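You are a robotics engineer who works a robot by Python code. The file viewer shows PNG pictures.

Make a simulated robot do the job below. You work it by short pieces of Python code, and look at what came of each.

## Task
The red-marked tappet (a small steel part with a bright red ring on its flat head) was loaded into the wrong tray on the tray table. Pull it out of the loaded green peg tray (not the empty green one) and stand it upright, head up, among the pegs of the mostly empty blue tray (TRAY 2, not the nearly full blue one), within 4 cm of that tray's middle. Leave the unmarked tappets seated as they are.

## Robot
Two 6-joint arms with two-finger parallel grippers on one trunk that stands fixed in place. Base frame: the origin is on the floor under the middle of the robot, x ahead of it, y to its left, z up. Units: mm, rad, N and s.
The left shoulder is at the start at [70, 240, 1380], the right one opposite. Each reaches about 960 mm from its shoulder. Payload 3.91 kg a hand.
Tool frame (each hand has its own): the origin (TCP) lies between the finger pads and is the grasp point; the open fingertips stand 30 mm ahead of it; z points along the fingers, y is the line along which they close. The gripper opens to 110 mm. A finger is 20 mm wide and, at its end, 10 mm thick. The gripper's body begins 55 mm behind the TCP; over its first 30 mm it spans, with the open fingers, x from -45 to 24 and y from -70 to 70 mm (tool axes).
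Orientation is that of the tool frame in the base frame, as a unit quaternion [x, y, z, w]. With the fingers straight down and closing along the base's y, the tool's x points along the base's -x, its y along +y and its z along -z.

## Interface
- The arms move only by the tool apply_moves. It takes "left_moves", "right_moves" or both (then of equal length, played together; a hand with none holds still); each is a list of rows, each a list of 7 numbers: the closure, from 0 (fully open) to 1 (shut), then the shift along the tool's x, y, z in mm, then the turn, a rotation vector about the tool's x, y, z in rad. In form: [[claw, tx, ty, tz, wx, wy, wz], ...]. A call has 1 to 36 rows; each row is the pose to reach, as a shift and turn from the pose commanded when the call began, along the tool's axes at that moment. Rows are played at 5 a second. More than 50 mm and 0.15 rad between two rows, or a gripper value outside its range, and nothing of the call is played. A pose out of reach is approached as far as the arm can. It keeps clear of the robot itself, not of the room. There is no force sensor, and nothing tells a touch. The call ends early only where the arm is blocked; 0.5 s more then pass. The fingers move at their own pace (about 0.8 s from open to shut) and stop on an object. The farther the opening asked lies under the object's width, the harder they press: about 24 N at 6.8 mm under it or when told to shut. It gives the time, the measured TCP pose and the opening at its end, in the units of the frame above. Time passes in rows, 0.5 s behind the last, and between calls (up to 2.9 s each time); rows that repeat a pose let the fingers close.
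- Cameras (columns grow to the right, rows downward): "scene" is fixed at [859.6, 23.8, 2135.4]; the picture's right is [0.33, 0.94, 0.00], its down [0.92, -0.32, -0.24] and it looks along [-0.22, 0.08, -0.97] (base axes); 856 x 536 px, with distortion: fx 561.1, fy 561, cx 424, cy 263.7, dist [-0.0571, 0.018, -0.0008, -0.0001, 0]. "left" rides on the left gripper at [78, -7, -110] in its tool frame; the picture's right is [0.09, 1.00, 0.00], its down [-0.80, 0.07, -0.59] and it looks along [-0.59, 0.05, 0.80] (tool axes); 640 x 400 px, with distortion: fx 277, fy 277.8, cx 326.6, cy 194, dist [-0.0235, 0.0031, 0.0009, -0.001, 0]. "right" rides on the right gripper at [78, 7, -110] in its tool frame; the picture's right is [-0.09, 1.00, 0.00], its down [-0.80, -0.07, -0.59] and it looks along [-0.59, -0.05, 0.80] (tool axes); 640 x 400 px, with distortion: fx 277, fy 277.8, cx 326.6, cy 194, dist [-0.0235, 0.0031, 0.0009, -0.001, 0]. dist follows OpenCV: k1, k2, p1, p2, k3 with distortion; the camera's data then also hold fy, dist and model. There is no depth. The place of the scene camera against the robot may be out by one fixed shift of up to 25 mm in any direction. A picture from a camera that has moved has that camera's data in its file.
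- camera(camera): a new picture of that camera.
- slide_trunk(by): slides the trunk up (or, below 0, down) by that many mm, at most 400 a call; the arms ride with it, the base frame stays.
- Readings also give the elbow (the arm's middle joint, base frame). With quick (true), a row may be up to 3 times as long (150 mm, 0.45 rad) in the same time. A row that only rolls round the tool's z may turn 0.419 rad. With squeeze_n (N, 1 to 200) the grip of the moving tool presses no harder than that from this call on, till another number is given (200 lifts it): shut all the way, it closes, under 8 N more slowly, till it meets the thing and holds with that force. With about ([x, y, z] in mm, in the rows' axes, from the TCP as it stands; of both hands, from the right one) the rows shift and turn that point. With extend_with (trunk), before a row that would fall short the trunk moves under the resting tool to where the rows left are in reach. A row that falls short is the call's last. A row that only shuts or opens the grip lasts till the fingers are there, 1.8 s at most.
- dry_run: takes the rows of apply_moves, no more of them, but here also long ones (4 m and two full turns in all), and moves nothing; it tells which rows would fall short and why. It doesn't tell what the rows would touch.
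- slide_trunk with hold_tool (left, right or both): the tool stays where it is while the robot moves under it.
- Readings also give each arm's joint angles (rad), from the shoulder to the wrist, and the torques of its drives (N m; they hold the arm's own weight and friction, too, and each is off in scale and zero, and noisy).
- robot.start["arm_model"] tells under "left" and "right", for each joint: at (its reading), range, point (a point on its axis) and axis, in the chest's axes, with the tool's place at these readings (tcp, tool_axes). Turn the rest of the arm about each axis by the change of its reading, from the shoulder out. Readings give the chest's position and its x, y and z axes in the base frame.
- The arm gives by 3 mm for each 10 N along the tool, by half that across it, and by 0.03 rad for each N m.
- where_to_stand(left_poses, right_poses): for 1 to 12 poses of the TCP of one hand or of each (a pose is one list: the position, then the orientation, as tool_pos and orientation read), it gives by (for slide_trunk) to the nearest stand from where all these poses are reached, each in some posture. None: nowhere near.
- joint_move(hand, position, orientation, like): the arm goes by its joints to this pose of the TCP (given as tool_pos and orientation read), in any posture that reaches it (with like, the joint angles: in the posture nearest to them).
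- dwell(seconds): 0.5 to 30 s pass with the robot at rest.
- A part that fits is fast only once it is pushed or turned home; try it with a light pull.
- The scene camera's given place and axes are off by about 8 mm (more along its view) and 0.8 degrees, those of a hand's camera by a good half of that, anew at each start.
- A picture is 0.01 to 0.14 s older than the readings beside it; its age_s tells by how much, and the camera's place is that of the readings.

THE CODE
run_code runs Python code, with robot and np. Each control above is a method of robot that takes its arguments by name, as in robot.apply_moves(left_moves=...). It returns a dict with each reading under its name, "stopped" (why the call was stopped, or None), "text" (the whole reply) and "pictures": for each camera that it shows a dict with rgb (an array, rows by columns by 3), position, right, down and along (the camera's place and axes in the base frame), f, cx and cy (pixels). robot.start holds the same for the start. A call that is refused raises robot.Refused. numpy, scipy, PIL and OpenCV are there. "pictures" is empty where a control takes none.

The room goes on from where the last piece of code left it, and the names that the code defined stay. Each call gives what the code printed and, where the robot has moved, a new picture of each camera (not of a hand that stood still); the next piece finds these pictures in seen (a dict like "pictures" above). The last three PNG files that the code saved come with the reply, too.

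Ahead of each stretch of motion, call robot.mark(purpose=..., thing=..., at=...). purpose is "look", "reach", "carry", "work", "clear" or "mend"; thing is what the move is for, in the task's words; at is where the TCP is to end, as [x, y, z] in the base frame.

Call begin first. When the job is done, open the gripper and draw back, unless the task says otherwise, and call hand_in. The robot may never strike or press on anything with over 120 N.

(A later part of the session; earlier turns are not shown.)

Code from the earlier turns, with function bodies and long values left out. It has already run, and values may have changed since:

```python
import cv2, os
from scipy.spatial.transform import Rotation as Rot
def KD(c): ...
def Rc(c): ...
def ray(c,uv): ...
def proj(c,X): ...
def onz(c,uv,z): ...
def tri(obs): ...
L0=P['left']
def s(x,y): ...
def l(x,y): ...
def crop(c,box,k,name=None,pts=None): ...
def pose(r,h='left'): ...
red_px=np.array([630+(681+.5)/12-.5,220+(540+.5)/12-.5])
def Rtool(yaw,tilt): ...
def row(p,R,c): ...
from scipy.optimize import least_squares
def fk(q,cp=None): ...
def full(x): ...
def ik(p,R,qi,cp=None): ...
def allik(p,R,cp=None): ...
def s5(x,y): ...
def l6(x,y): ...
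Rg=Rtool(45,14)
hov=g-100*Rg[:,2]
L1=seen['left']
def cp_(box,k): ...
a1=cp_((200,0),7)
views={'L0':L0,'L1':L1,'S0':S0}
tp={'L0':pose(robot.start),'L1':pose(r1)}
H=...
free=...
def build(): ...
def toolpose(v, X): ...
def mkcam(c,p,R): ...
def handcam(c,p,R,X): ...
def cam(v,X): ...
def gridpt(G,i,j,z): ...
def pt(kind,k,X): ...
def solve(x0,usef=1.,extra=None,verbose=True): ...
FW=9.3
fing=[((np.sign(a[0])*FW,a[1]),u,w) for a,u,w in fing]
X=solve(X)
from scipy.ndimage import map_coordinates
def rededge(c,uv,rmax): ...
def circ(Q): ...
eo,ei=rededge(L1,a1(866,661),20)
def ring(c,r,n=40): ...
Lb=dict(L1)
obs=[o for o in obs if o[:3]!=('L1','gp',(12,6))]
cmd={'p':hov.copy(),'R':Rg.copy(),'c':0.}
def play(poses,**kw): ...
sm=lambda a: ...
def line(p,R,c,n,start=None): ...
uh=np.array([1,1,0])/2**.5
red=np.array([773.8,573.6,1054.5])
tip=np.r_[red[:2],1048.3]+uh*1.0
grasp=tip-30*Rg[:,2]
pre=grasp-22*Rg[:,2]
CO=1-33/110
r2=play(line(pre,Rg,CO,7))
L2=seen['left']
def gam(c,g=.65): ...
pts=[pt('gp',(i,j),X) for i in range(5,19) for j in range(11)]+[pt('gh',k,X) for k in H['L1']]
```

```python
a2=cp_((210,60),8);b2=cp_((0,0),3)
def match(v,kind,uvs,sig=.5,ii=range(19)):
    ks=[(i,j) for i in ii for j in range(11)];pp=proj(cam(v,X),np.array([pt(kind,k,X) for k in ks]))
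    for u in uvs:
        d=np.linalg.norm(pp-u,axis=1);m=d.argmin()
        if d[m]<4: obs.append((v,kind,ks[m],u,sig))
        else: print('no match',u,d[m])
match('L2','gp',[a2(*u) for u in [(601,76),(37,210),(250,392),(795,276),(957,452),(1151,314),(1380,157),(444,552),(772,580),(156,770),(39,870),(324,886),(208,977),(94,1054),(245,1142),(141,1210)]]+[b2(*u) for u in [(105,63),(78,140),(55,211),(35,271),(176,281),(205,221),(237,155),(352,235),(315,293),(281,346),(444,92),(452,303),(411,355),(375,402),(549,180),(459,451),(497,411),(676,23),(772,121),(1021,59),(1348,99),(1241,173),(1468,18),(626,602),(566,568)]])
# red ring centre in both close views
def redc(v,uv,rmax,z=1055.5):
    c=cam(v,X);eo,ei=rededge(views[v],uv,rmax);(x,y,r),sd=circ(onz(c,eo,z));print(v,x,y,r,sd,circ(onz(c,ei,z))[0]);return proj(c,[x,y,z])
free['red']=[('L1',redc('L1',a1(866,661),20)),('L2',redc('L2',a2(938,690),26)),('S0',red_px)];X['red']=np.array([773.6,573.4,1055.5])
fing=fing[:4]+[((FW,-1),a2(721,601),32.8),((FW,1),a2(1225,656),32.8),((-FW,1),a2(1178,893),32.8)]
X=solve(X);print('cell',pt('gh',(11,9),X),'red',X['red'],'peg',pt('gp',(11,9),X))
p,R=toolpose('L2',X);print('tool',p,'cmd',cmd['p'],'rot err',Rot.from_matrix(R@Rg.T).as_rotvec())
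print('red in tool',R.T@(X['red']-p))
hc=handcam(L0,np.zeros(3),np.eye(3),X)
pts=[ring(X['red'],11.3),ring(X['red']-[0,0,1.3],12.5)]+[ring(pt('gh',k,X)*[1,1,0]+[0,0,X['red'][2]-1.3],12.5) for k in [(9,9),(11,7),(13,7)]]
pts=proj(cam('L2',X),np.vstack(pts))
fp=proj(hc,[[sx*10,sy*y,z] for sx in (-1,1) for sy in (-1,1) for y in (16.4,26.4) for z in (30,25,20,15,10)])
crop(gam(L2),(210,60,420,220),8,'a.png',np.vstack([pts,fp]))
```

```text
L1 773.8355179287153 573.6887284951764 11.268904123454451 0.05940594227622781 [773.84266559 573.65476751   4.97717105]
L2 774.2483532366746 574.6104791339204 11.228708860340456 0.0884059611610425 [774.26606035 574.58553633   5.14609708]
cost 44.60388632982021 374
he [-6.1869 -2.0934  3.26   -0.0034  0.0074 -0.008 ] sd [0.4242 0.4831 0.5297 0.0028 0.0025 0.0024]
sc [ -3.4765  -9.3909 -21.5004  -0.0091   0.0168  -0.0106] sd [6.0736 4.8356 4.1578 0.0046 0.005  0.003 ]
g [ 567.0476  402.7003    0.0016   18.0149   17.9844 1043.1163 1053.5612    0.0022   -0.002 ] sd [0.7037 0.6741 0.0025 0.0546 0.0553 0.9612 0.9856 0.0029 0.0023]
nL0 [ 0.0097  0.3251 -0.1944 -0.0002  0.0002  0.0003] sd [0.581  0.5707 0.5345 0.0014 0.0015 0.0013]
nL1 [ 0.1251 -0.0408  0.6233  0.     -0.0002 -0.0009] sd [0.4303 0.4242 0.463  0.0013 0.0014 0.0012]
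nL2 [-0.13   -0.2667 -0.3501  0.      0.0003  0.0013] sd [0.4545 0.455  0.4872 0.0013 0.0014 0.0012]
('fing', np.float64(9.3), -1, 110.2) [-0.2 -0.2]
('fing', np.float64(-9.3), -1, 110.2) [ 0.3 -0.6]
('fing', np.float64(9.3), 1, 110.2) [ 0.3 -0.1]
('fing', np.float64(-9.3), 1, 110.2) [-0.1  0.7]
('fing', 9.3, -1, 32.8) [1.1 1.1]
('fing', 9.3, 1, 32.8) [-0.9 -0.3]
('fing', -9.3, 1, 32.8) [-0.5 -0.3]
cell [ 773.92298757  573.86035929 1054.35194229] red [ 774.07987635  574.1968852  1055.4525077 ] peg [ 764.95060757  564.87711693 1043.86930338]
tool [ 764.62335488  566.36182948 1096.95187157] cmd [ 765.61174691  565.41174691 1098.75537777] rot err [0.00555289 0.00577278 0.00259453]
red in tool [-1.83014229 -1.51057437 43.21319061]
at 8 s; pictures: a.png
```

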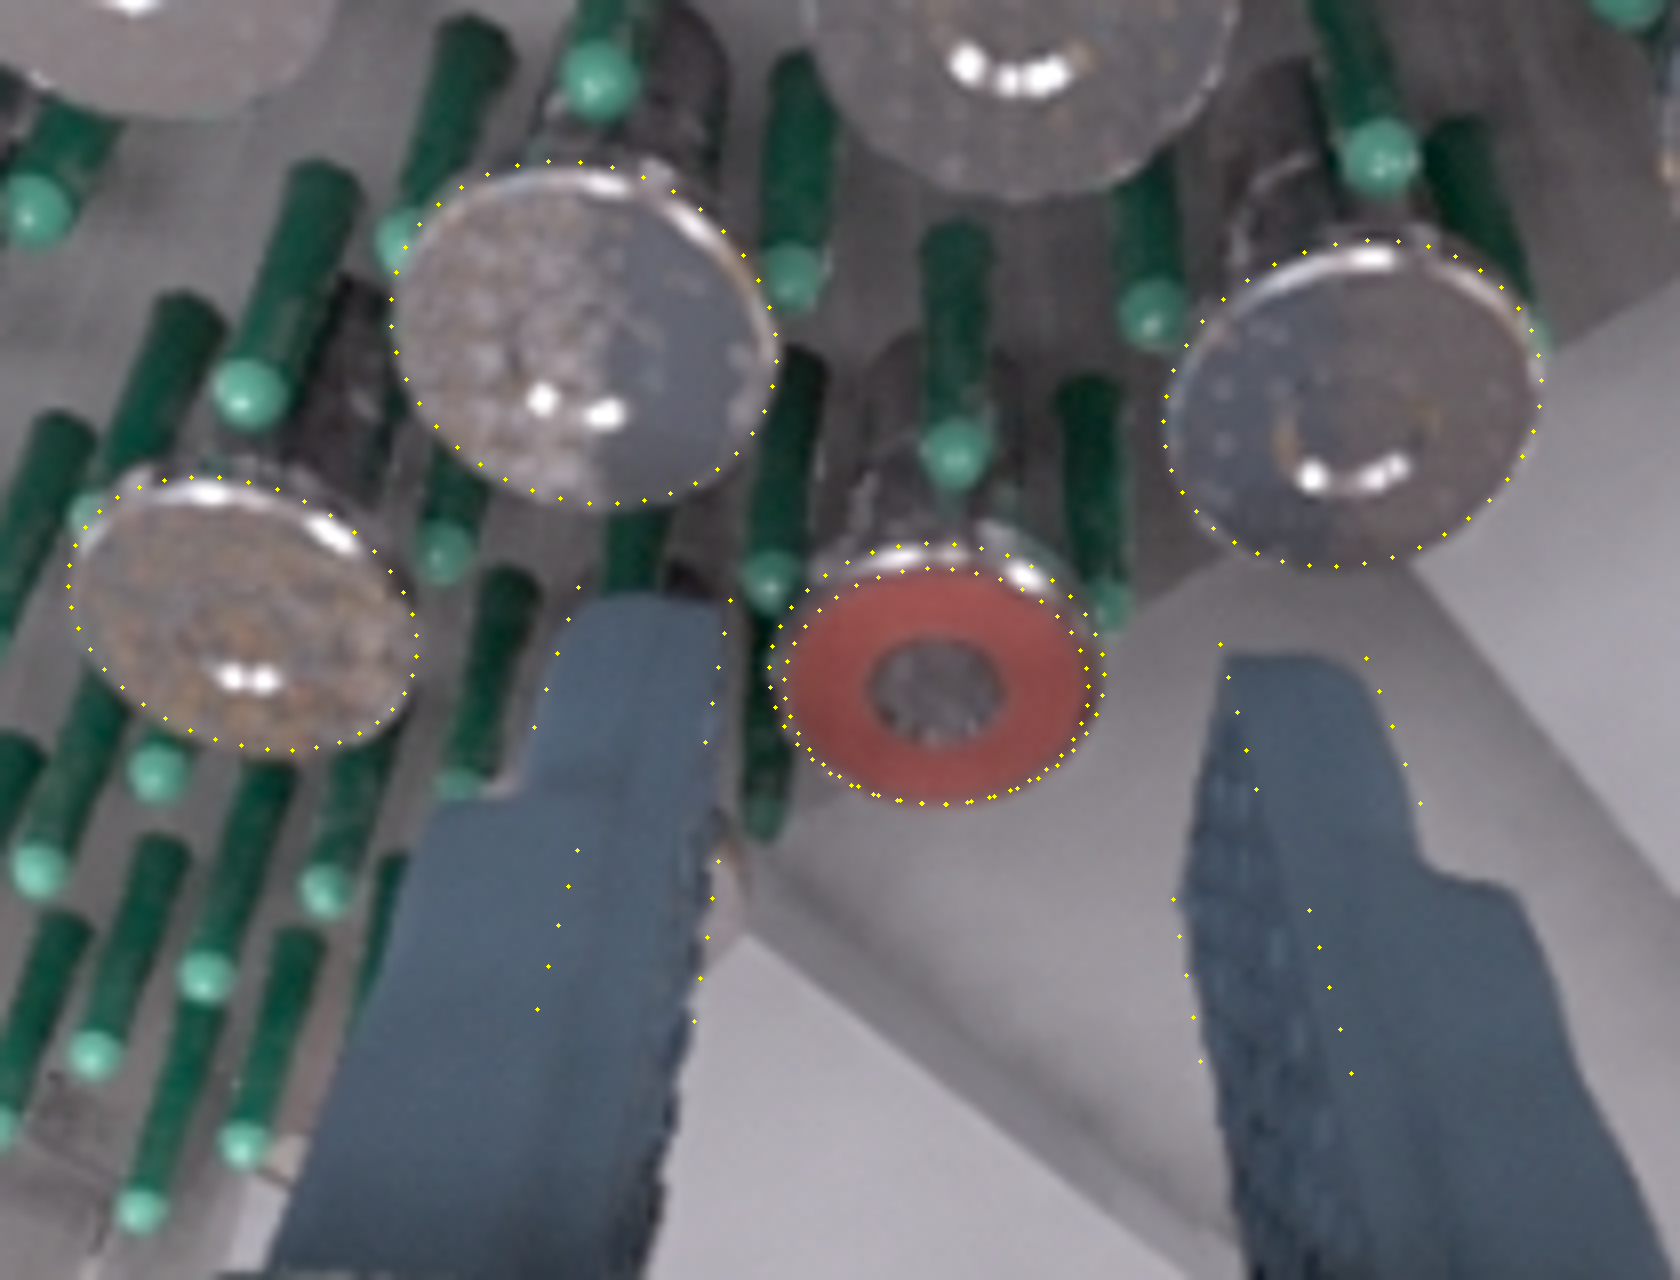

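```python
tip_now=p+30*R[:,2]
tip_goal=np.r_[X['red'][:2],1048.4]+uh*1.0
dl=tip_goal-tip_now;print(tip_now,tip_goal,dl)
gcmd=cmd['p']+dl
robot.mark(purpose='reach',thing='red-marked tappet',at=[float(x) for x in tip_goal-30*R[:,2]])
r3=play(line(gcmd,Rg,CO,5))
```

```text
[ 769.57371109  571.66848688 1067.84288051] [ 774.78698313  574.90399198 1048.4       ] [  5.21327204   3.2355051  -19.44288051]
{'t': 9.5, 'stopped': None, 'left_tool_pos': [770.5, 569.2, 1080.1], 'left_orientation': [-0.38, 0.917, 0.049, 0.111], 'left_gripper_width': 32.8, 'left_joint angles': [1.018, 0.428, 0.0, 0.641, 0.113, -1.473, 0.442], 'left_joint torques': [35.28, 5.57, 0.43, 12.2, -0.09, 0.36, -0.08], 'chest position': [4.5, -0.7, 1419.6]}
cmd [ 770.8  568.6 1079.3]
at 10 s; pictures: scene, left
```

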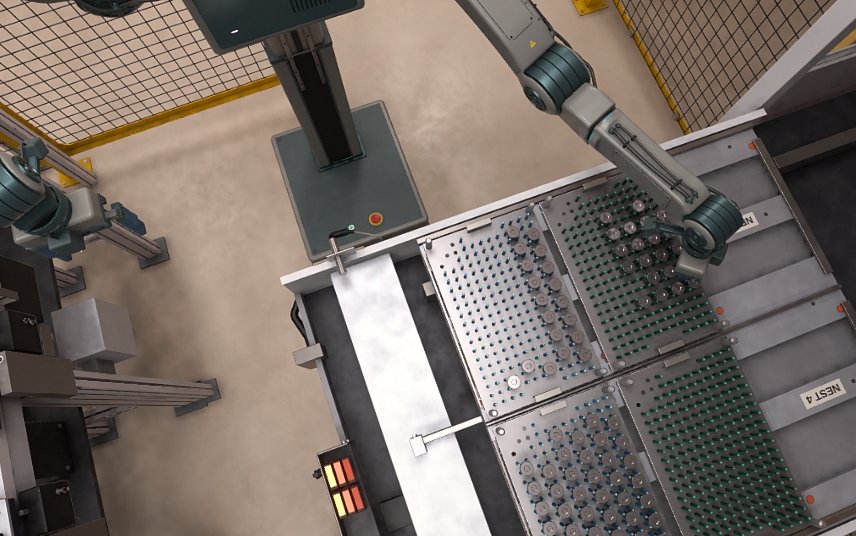

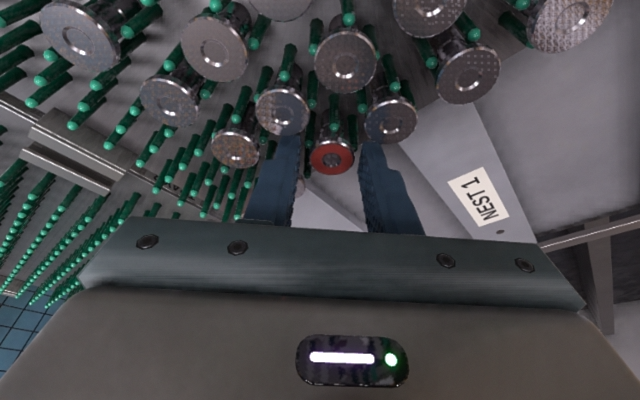

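```python
L3=seen['left'];views['L3']=L3;tp['L3']=pose(r3);X['nL3']=np.zeros(6)
print(toolpose('L3',X)[0])
def autopeg(v,kind,ks,rad=2.5,col='g',chk=None):
    # centre of the bright ball near its prediction
    c=cam(v,X);im=cv2.GaussianBlur(views[v]['rgb'].astype(np.float32),(0,0),.6);out=[]
    g=im[...,1]-.6*im[...,0] if col=='g' else (im[...,1]+im[...,2])/2-.3*im[...,0]
    for k in ks:
        Pw=pt(kind,k,X);u=proj(c,Pw);rp=rad*277/((Pw-c['position'])@c['along'])
        if not(8<u[0]<632 and 8<u[1]<225): continue
        for it in range(6):
            yy,xx=np.mgrid[int(u[1])-9:int(u[1])+10,int(u[0])-9:int(u[0])+10]
            yy=yy.clip(0,399);xx=xx.clip(0,639);m=np.hypot(xx-u[0],yy-u[1])<rp*1.35+.5
            vv=g[yy,xx][m];w=np.clip(vv-(vv.max()*.55+vv.min()*.45),0,None)
            u=np.array([(xx[m]*w).sum(),(yy[m]*w).sum()])/w.sum()
        out.append((k,u,vv.max()))
    return out
pts=[pt('gp',(i,j),X) for i in range(5,19) for j in range(11)]
crop(gam(L3),(0,0,560,230),3,'b.png',proj(cam('L3',X),np.array(pts)))
crop(gam(L3),(210,60,420,220),8,'a.png',proj(cam('L3',X),ring(X['red'],11.3)))
```

```text
[ 770.33234027  569.75604217 1078.10985195]
Traceback (most recent call last):
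  File "code17", line 19, in <module>
    crop(gam(L3),(0,0,560,230),3,'b.png',proj(cam('L3',X),np.array(pts)))
    ~~~~^^^^^^^^^^^^^^^^^^^^^^^^^^^^^^^^^^^^^^^^^^^^^^^^^^^^^^^^^^^^^^^^^
  File "code3", line 8, in crop
    cv2.circle(a,(int(round(q[0])),int(round(q[1]))),2,(255,255,0),-1)
    ~~~~~~~~~~^^^^^^^^^^^^^^^^^^^^^^^^^^^^^^^^^^^^^^^^^^^^^^^^^^^^^^^^
cv2.error: OpenCV(4.12.0) :-1: error: (-5:Bad argument) in function 'circle'
> Overload resolution failed:
>  - Can't parse 'center'. Sequence item with index 1 has a wrong type
>  - Can't parse 'center'. Sequence item with index 1 has a wrong type
at 10 s; pictures: none, as the robot has not moved
```

```python
def pj(v,pts):
    c=cam(v,X);pts=np.array(pts);pts=pts[(pts-c['position'])@c['along']>30];u=proj(c,pts);return u[(np.abs(u)<2000).all(1)]
crop(gam(L3),(0,0,560,230),3,'b.png',pj('L3',pts))
crop(gam(L3),(210,60,420,220),8,'a.png',pj('L3',ring(X['red'],11.3)))
```

```text
at 10 s; pictures: b.png, a.png
```

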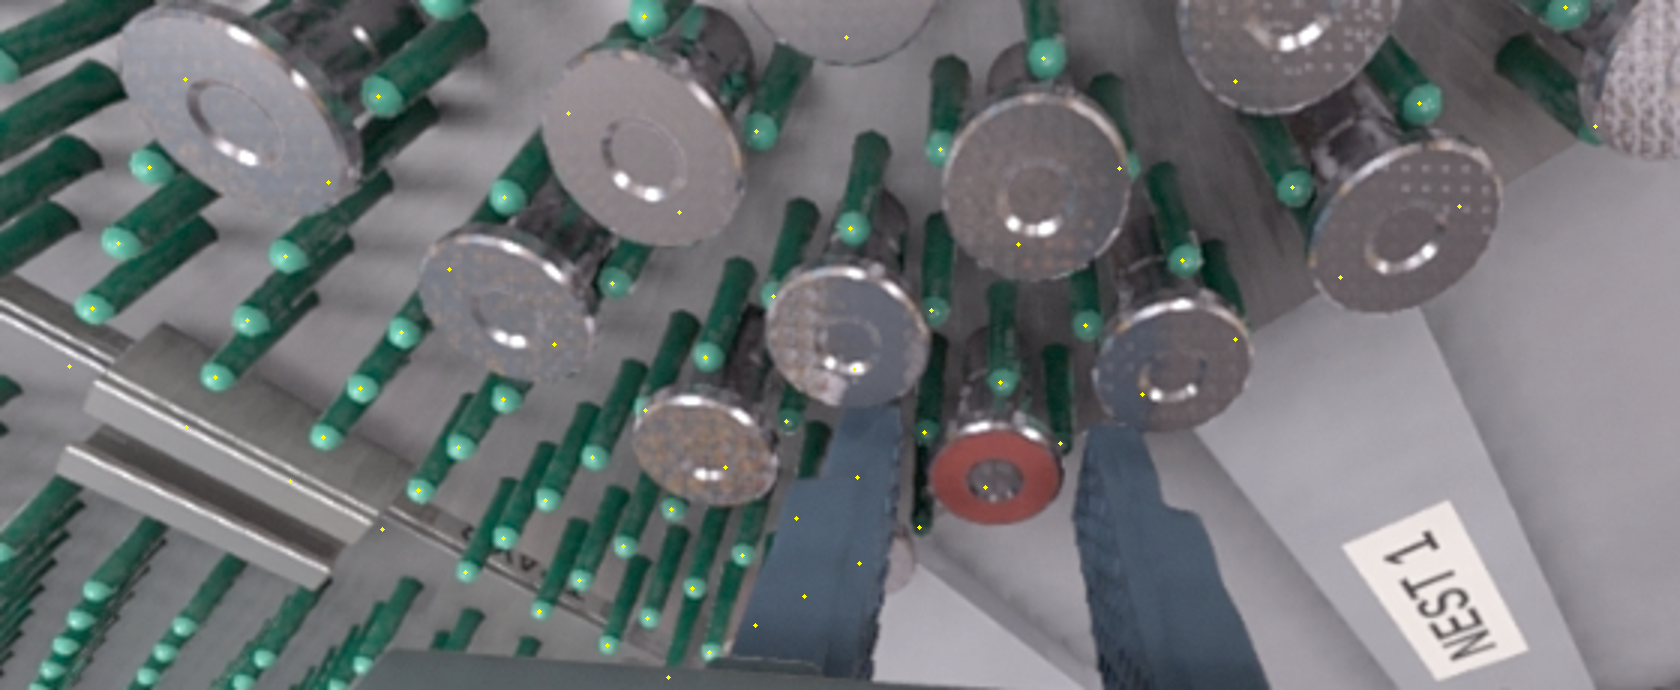

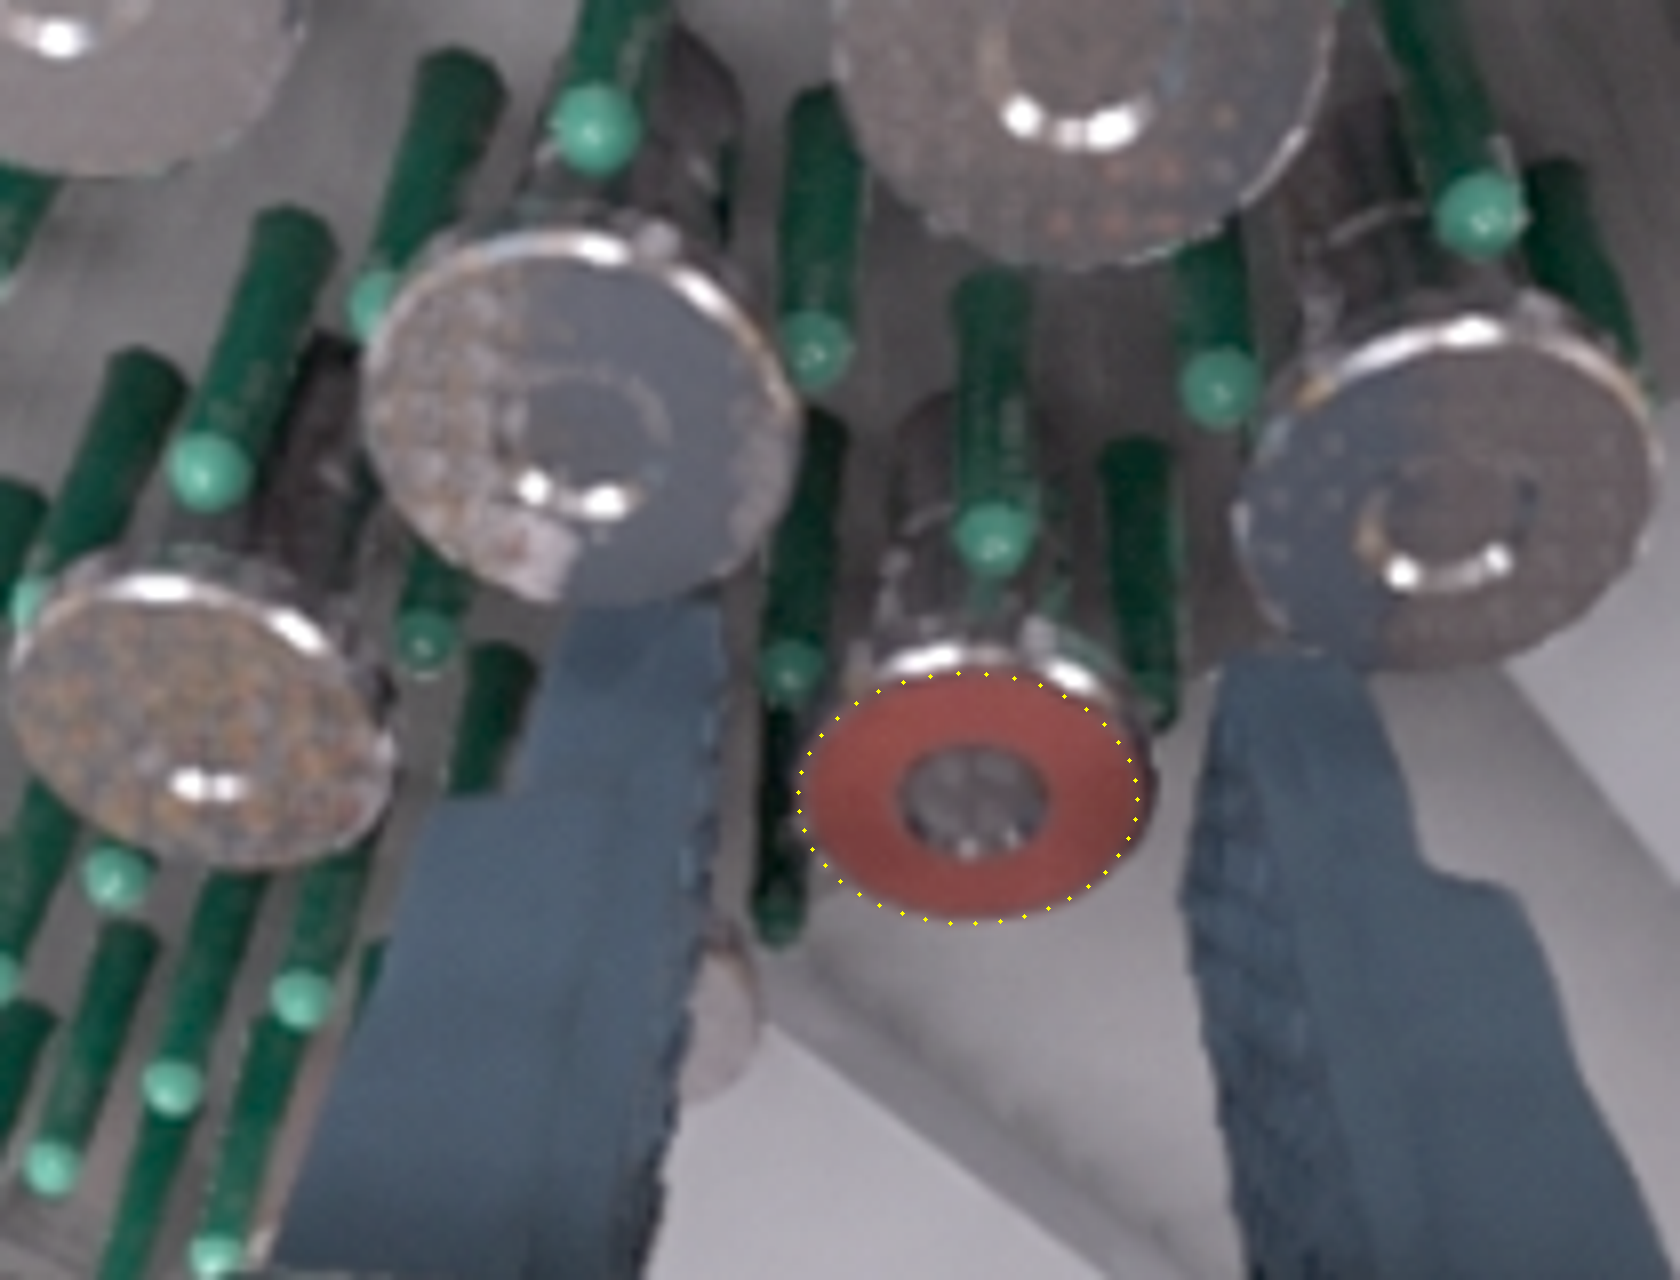

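```python
match('L3','gp',[a2(*u) for u in [(595,128),(209,470),(814,348),(995,538),(1219,386),(1479,211),(425,640),(791,668),(115,876),(299,996),(172,1086),(51,1166)]]+[b2(*u) for u in [(151,166),(121,241),(94,306),(288,254),(250,318),(217,375),(382,95),(403,331),(362,386),(325,435),(507,196),(420,488),(460,445),(505,398),(647,15),(760,130),(1046,56),(1423,102),(1295,186),(1567,7),(608,644),(541,609),(615,281),(467,571)]])
free['red'].append(('L3',redc('L3',a2(972,795),28)))
X=solve(X);print('cell',pt('gh',(11,9),X),'red',X['red'],'peg',pt('gp',(11,9),X))
p,R=toolpose('L3',X);print('tool',p,'cmd',cmd['p'],'tip',p+30*R[:,2],'rot err',Rot.from_matrix(R@Rg.T).as_rotvec())
print('red in tool',R.T@(X['red']-p))
```

```text
L3 773.5620212002683 574.1349211339876 11.087657655872194 0.06882991280342071 [773.58636255 574.12988099   5.15886494]
cost 51.46852110105218 454
he [-6.1941 -2.175   3.2645 -0.0038  0.0074 -0.0083] sd [0.3975 0.4467 0.5239 0.0026 0.0023 0.0023]
sc [ -2.9687  -9.5238 -22.0972  -0.0088   0.0174  -0.0106] sd [5.9904 4.7835 3.9976 0.0045 0.005  0.0029]
g [ 566.9689  402.7983    0.0016   18.0107   17.9807 1043.1618 1053.5959    0.0022   -0.0015] sd [0.6582 0.6305 0.0023 0.0501 0.0503 0.8626 0.9008 0.0027 0.0021]
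nL0 [-0.0197  0.3291 -0.2154 -0.0003  0.0003  0.0003] sd [0.5737 0.5708 0.5313 0.0014 0.0015 0.0013]
nL1 [ 0.0509  0.0071  0.5496  0.0001 -0.0001 -0.0011] sd [0.3725 0.3742 0.4058 0.0012 0.0013 0.0011]
nL2 [-0.2348 -0.1909 -0.4229 -0.      0.0005  0.001 ] sd [0.3657 0.3607 0.3847 0.0013 0.0013 0.001 ]
nL3 [ 0.2065 -0.1238  0.1377  0.0001 -0.0003  0.0005] sd [0.3791 0.3768 0.3996 0.0013 0.0012 0.001 ]
('fing', np.float64(9.3), -1, 110.2) [-0.2 -0.2]
('fing', np.float64(-9.3), -1, 110.2) [ 0.3 -0.6]
('fing', np.float64(9.3), 1, 110.2) [ 0.3 -0.1]
('fing', np.float64(-9.3), 1, 110.2) [-0.1  0.7]
('fing', 9.3, -1, 32.8) [1.1 1.1]
('fing', 9.3, 1, 32.8) [-0.9 -0.3]
('fing', -9.3, 1, 32.8) [-0.5 -0.3]
cell [ 773.80346187  573.92085854 1054.28436422] red [ 774.00272914  574.29544771 1055.28417472] peg [ 764.82800946  564.93940864 1043.81683835]
tool [ 770.53883153  569.6322578  1078.24752419] cmd [ 770.82501895  568.64725201 1079.31249725] tip [ 775.52849665  574.8925581  1049.13683058] rot err [0.00412438 0.00459465 0.00164037]
red in tool [-0.02862918  0.69700875 23.67641664]
at 10 s; pictures: none, as the robot has not moved
```

```python
robot.mark(purpose='reach',thing='red-marked tappet',at=[float(x) for x in p])
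r4=play([(cmd['p'],Rg,1.0)])
L4=seen['left'] if False else r4['pictures'].get('left')
print(r4['pictures'].keys())
```

```text
{'t': 10.3, 'stopped': None, 'left_tool_pos': [770.4, 568.1, 1080.2], 'left_orientation': [-0.381, 0.916, 0.047, 0.114], 'left_gripper_width': 23.7, 'left_joint angles': [1.009, 0.431, 0.0, 0.656, 0.122, -1.477, 0.445], 'left_joint torques': [36.28, 5.48, -0.01, 11.35, -0.09, 0.49, -0.09], 'chest position': [4.1, -1.0, 1419.6]}
cmd [ 770.8  568.6 1079.3]
dict_keys([])
at 10 s; pictures: scene, left
```

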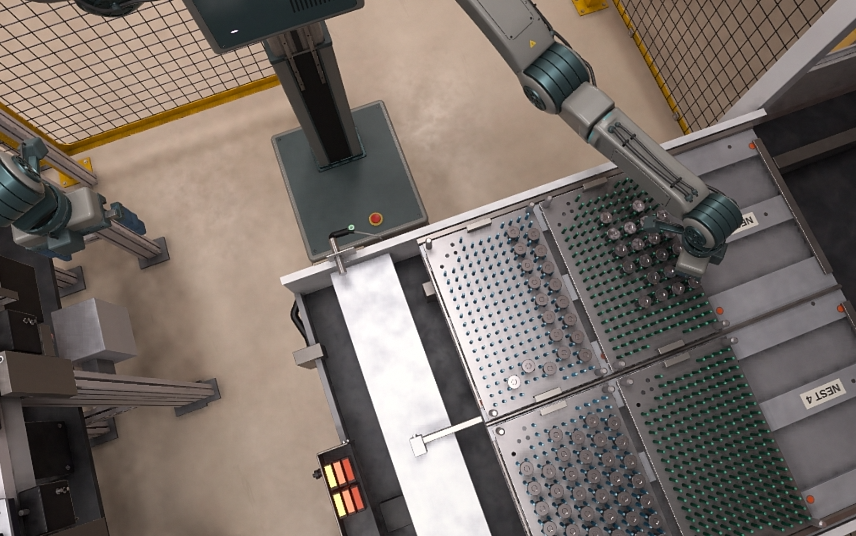

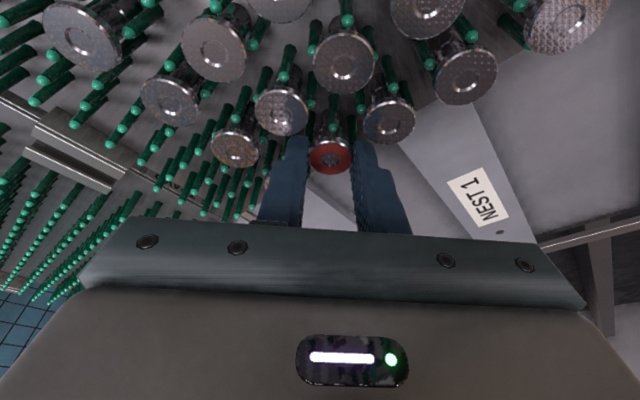

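```python
L4=seen['left']
crop(gam(L4),(260,100,400,220),10,'a.png')
Gb=X['g'].copy();Gb[:2]+=((X['hb1']+X['hb2'])-(X['h1']+X['h2']))[:2]/2;print(Gb)
cellb=gridpt(Gb,9.5,4.5,Gb[6]);cellg=pt('gh',(11,9),X);print(cellb,cellg)
g0=cmd['p'].copy();D=cellb-cellg;D[2]=0
def carry():
    out=[]
    # straight pull first, the sideways part blends in once the stem is above all heads
    zs=[3,11,23,37,50,59,64,66,66,66,66,66,65,63,59,53,47,43,42]
    n=len(zs);k0=4
    for k,z in enumerate(zs):
        a=sm(np.clip((k-k0)/(n-2-k0),0,1));out.append((g0+D*a+[0,0,z],Rg,1.))
    return out
path=carry()
for a in path: print((a[0]-g0+cellg*[1,1,0]).round(1))
print(robot.dry_run(left_moves=[row(*a) for a in path]+[row(g0+D,Rg,1.)])['text'])
```

```text
[ 567.71933353  145.35100576    0.00159534   18.01072808   17.9806654  1043.1617672  1053.59592373    0.00222236   -0.00149041]
[ 738.67609246  226.513178   1054.03092323] [ 773.80346187  573.92085854 1054.28436422]
[773.8 573.9   3. ]
[773.8 573.9  11. ]
[773.8 573.9  23. ]
[773.8 573.9  37. ]
[773.8 573.9  50. ]
[773.3 568.9  59. ]
[771.8 554.   64. ]
[769.4 530.2  66. ]
[766.2 498.9  66. ]
[762.5 461.8  66. ]
[758.4 421.2  66. ]
[754.1 379.3  66. ]
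[750.  338.6  65. ]
[746.3 301.5  63. ]
[743.1 270.2  59. ]
[740.7 246.4  53. ]
[739.2 231.6  47. ]
[738.7 226.5  43. ]
[738.7 226.5  42. ]
every row is in reach
at 10 s; pictures: scene, a.png
```

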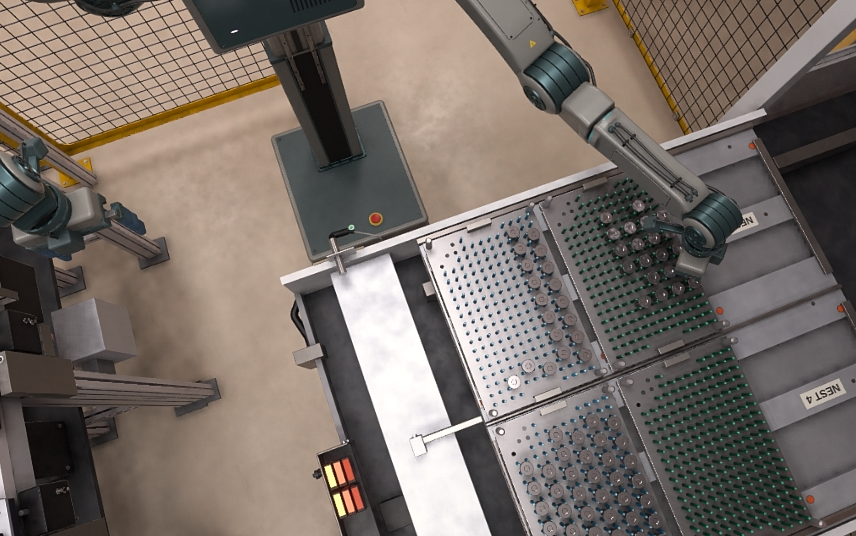

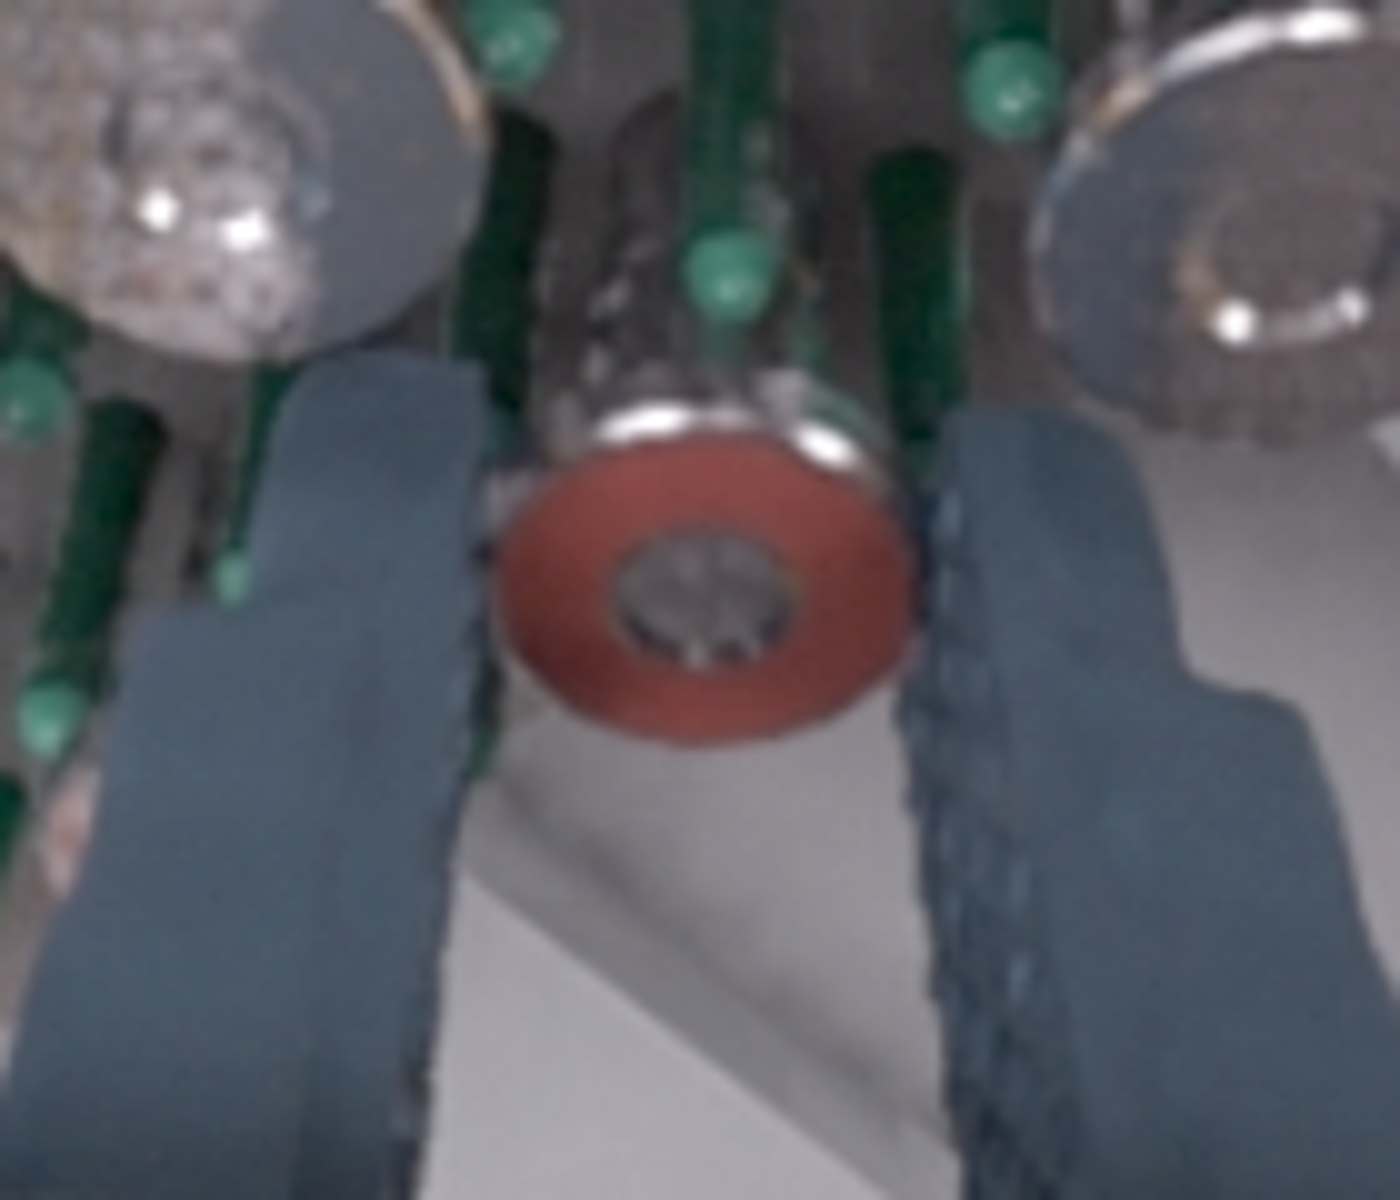

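```python
robot.mark(purpose='carry',thing='red-marked tappet',at=[float(x) for x in g0+D])
r5=play(path)
```

```text
{'t': 15.4, 'stopped': None, 'left_tool_pos': [734.4, 223.2, 1121.0], 'left_orientation': [-0.381, 0.917, 0.048, 0.11], 'left_gripper_width': 23.7, 'left_joint angles': [0.798, -0.093, 0.0, 1.285, -0.26, -1.911, 0.74], 'left_joint torques': [34.04, -1.82, 0.06, 11.16, -0.05, 0.55, -0.12], 'chest position': [4.3, -1.6, 1420.3]}
cmd [ 735.7  221.2 1121.3]
at 15 s; pictures: scene, left
```

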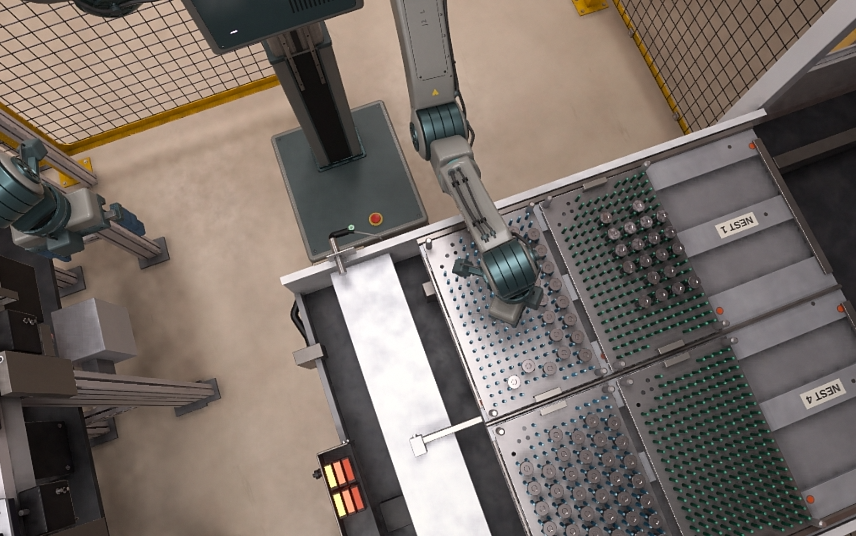

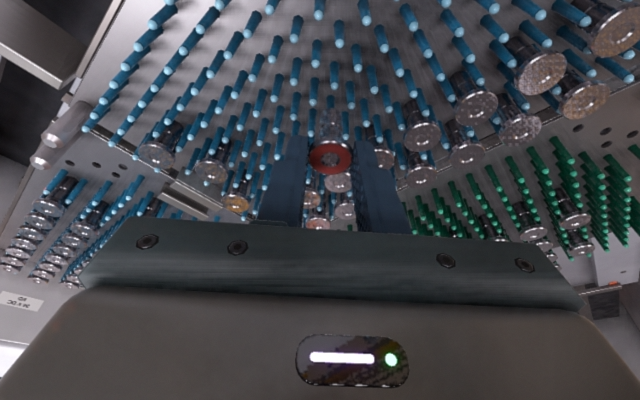

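```python
L5=seen['left'];S5=seen['scene'];views['L5']=L5;tp['L5']=pose(r5);X['nL5']=np.zeros(6);X['b']=Gb.copy()
print(toolpose('L5',X)[0])
pts=[pt('bp',(i,j),X) for i in range(3,19) for j in range(11)]
crop(gam(L5),(60,0,620,230),3,'b.png',pj('L5',pts))
crop(gam(L5),(230,20,440,180),8,'a.png')
crop(gam(L5),(260,100,400,220),10,'c.png')
```

```text
[ 734.24444152  222.13587354 1120.38729978]
at 15 s; pictures: b.png, a.png, c.png
```

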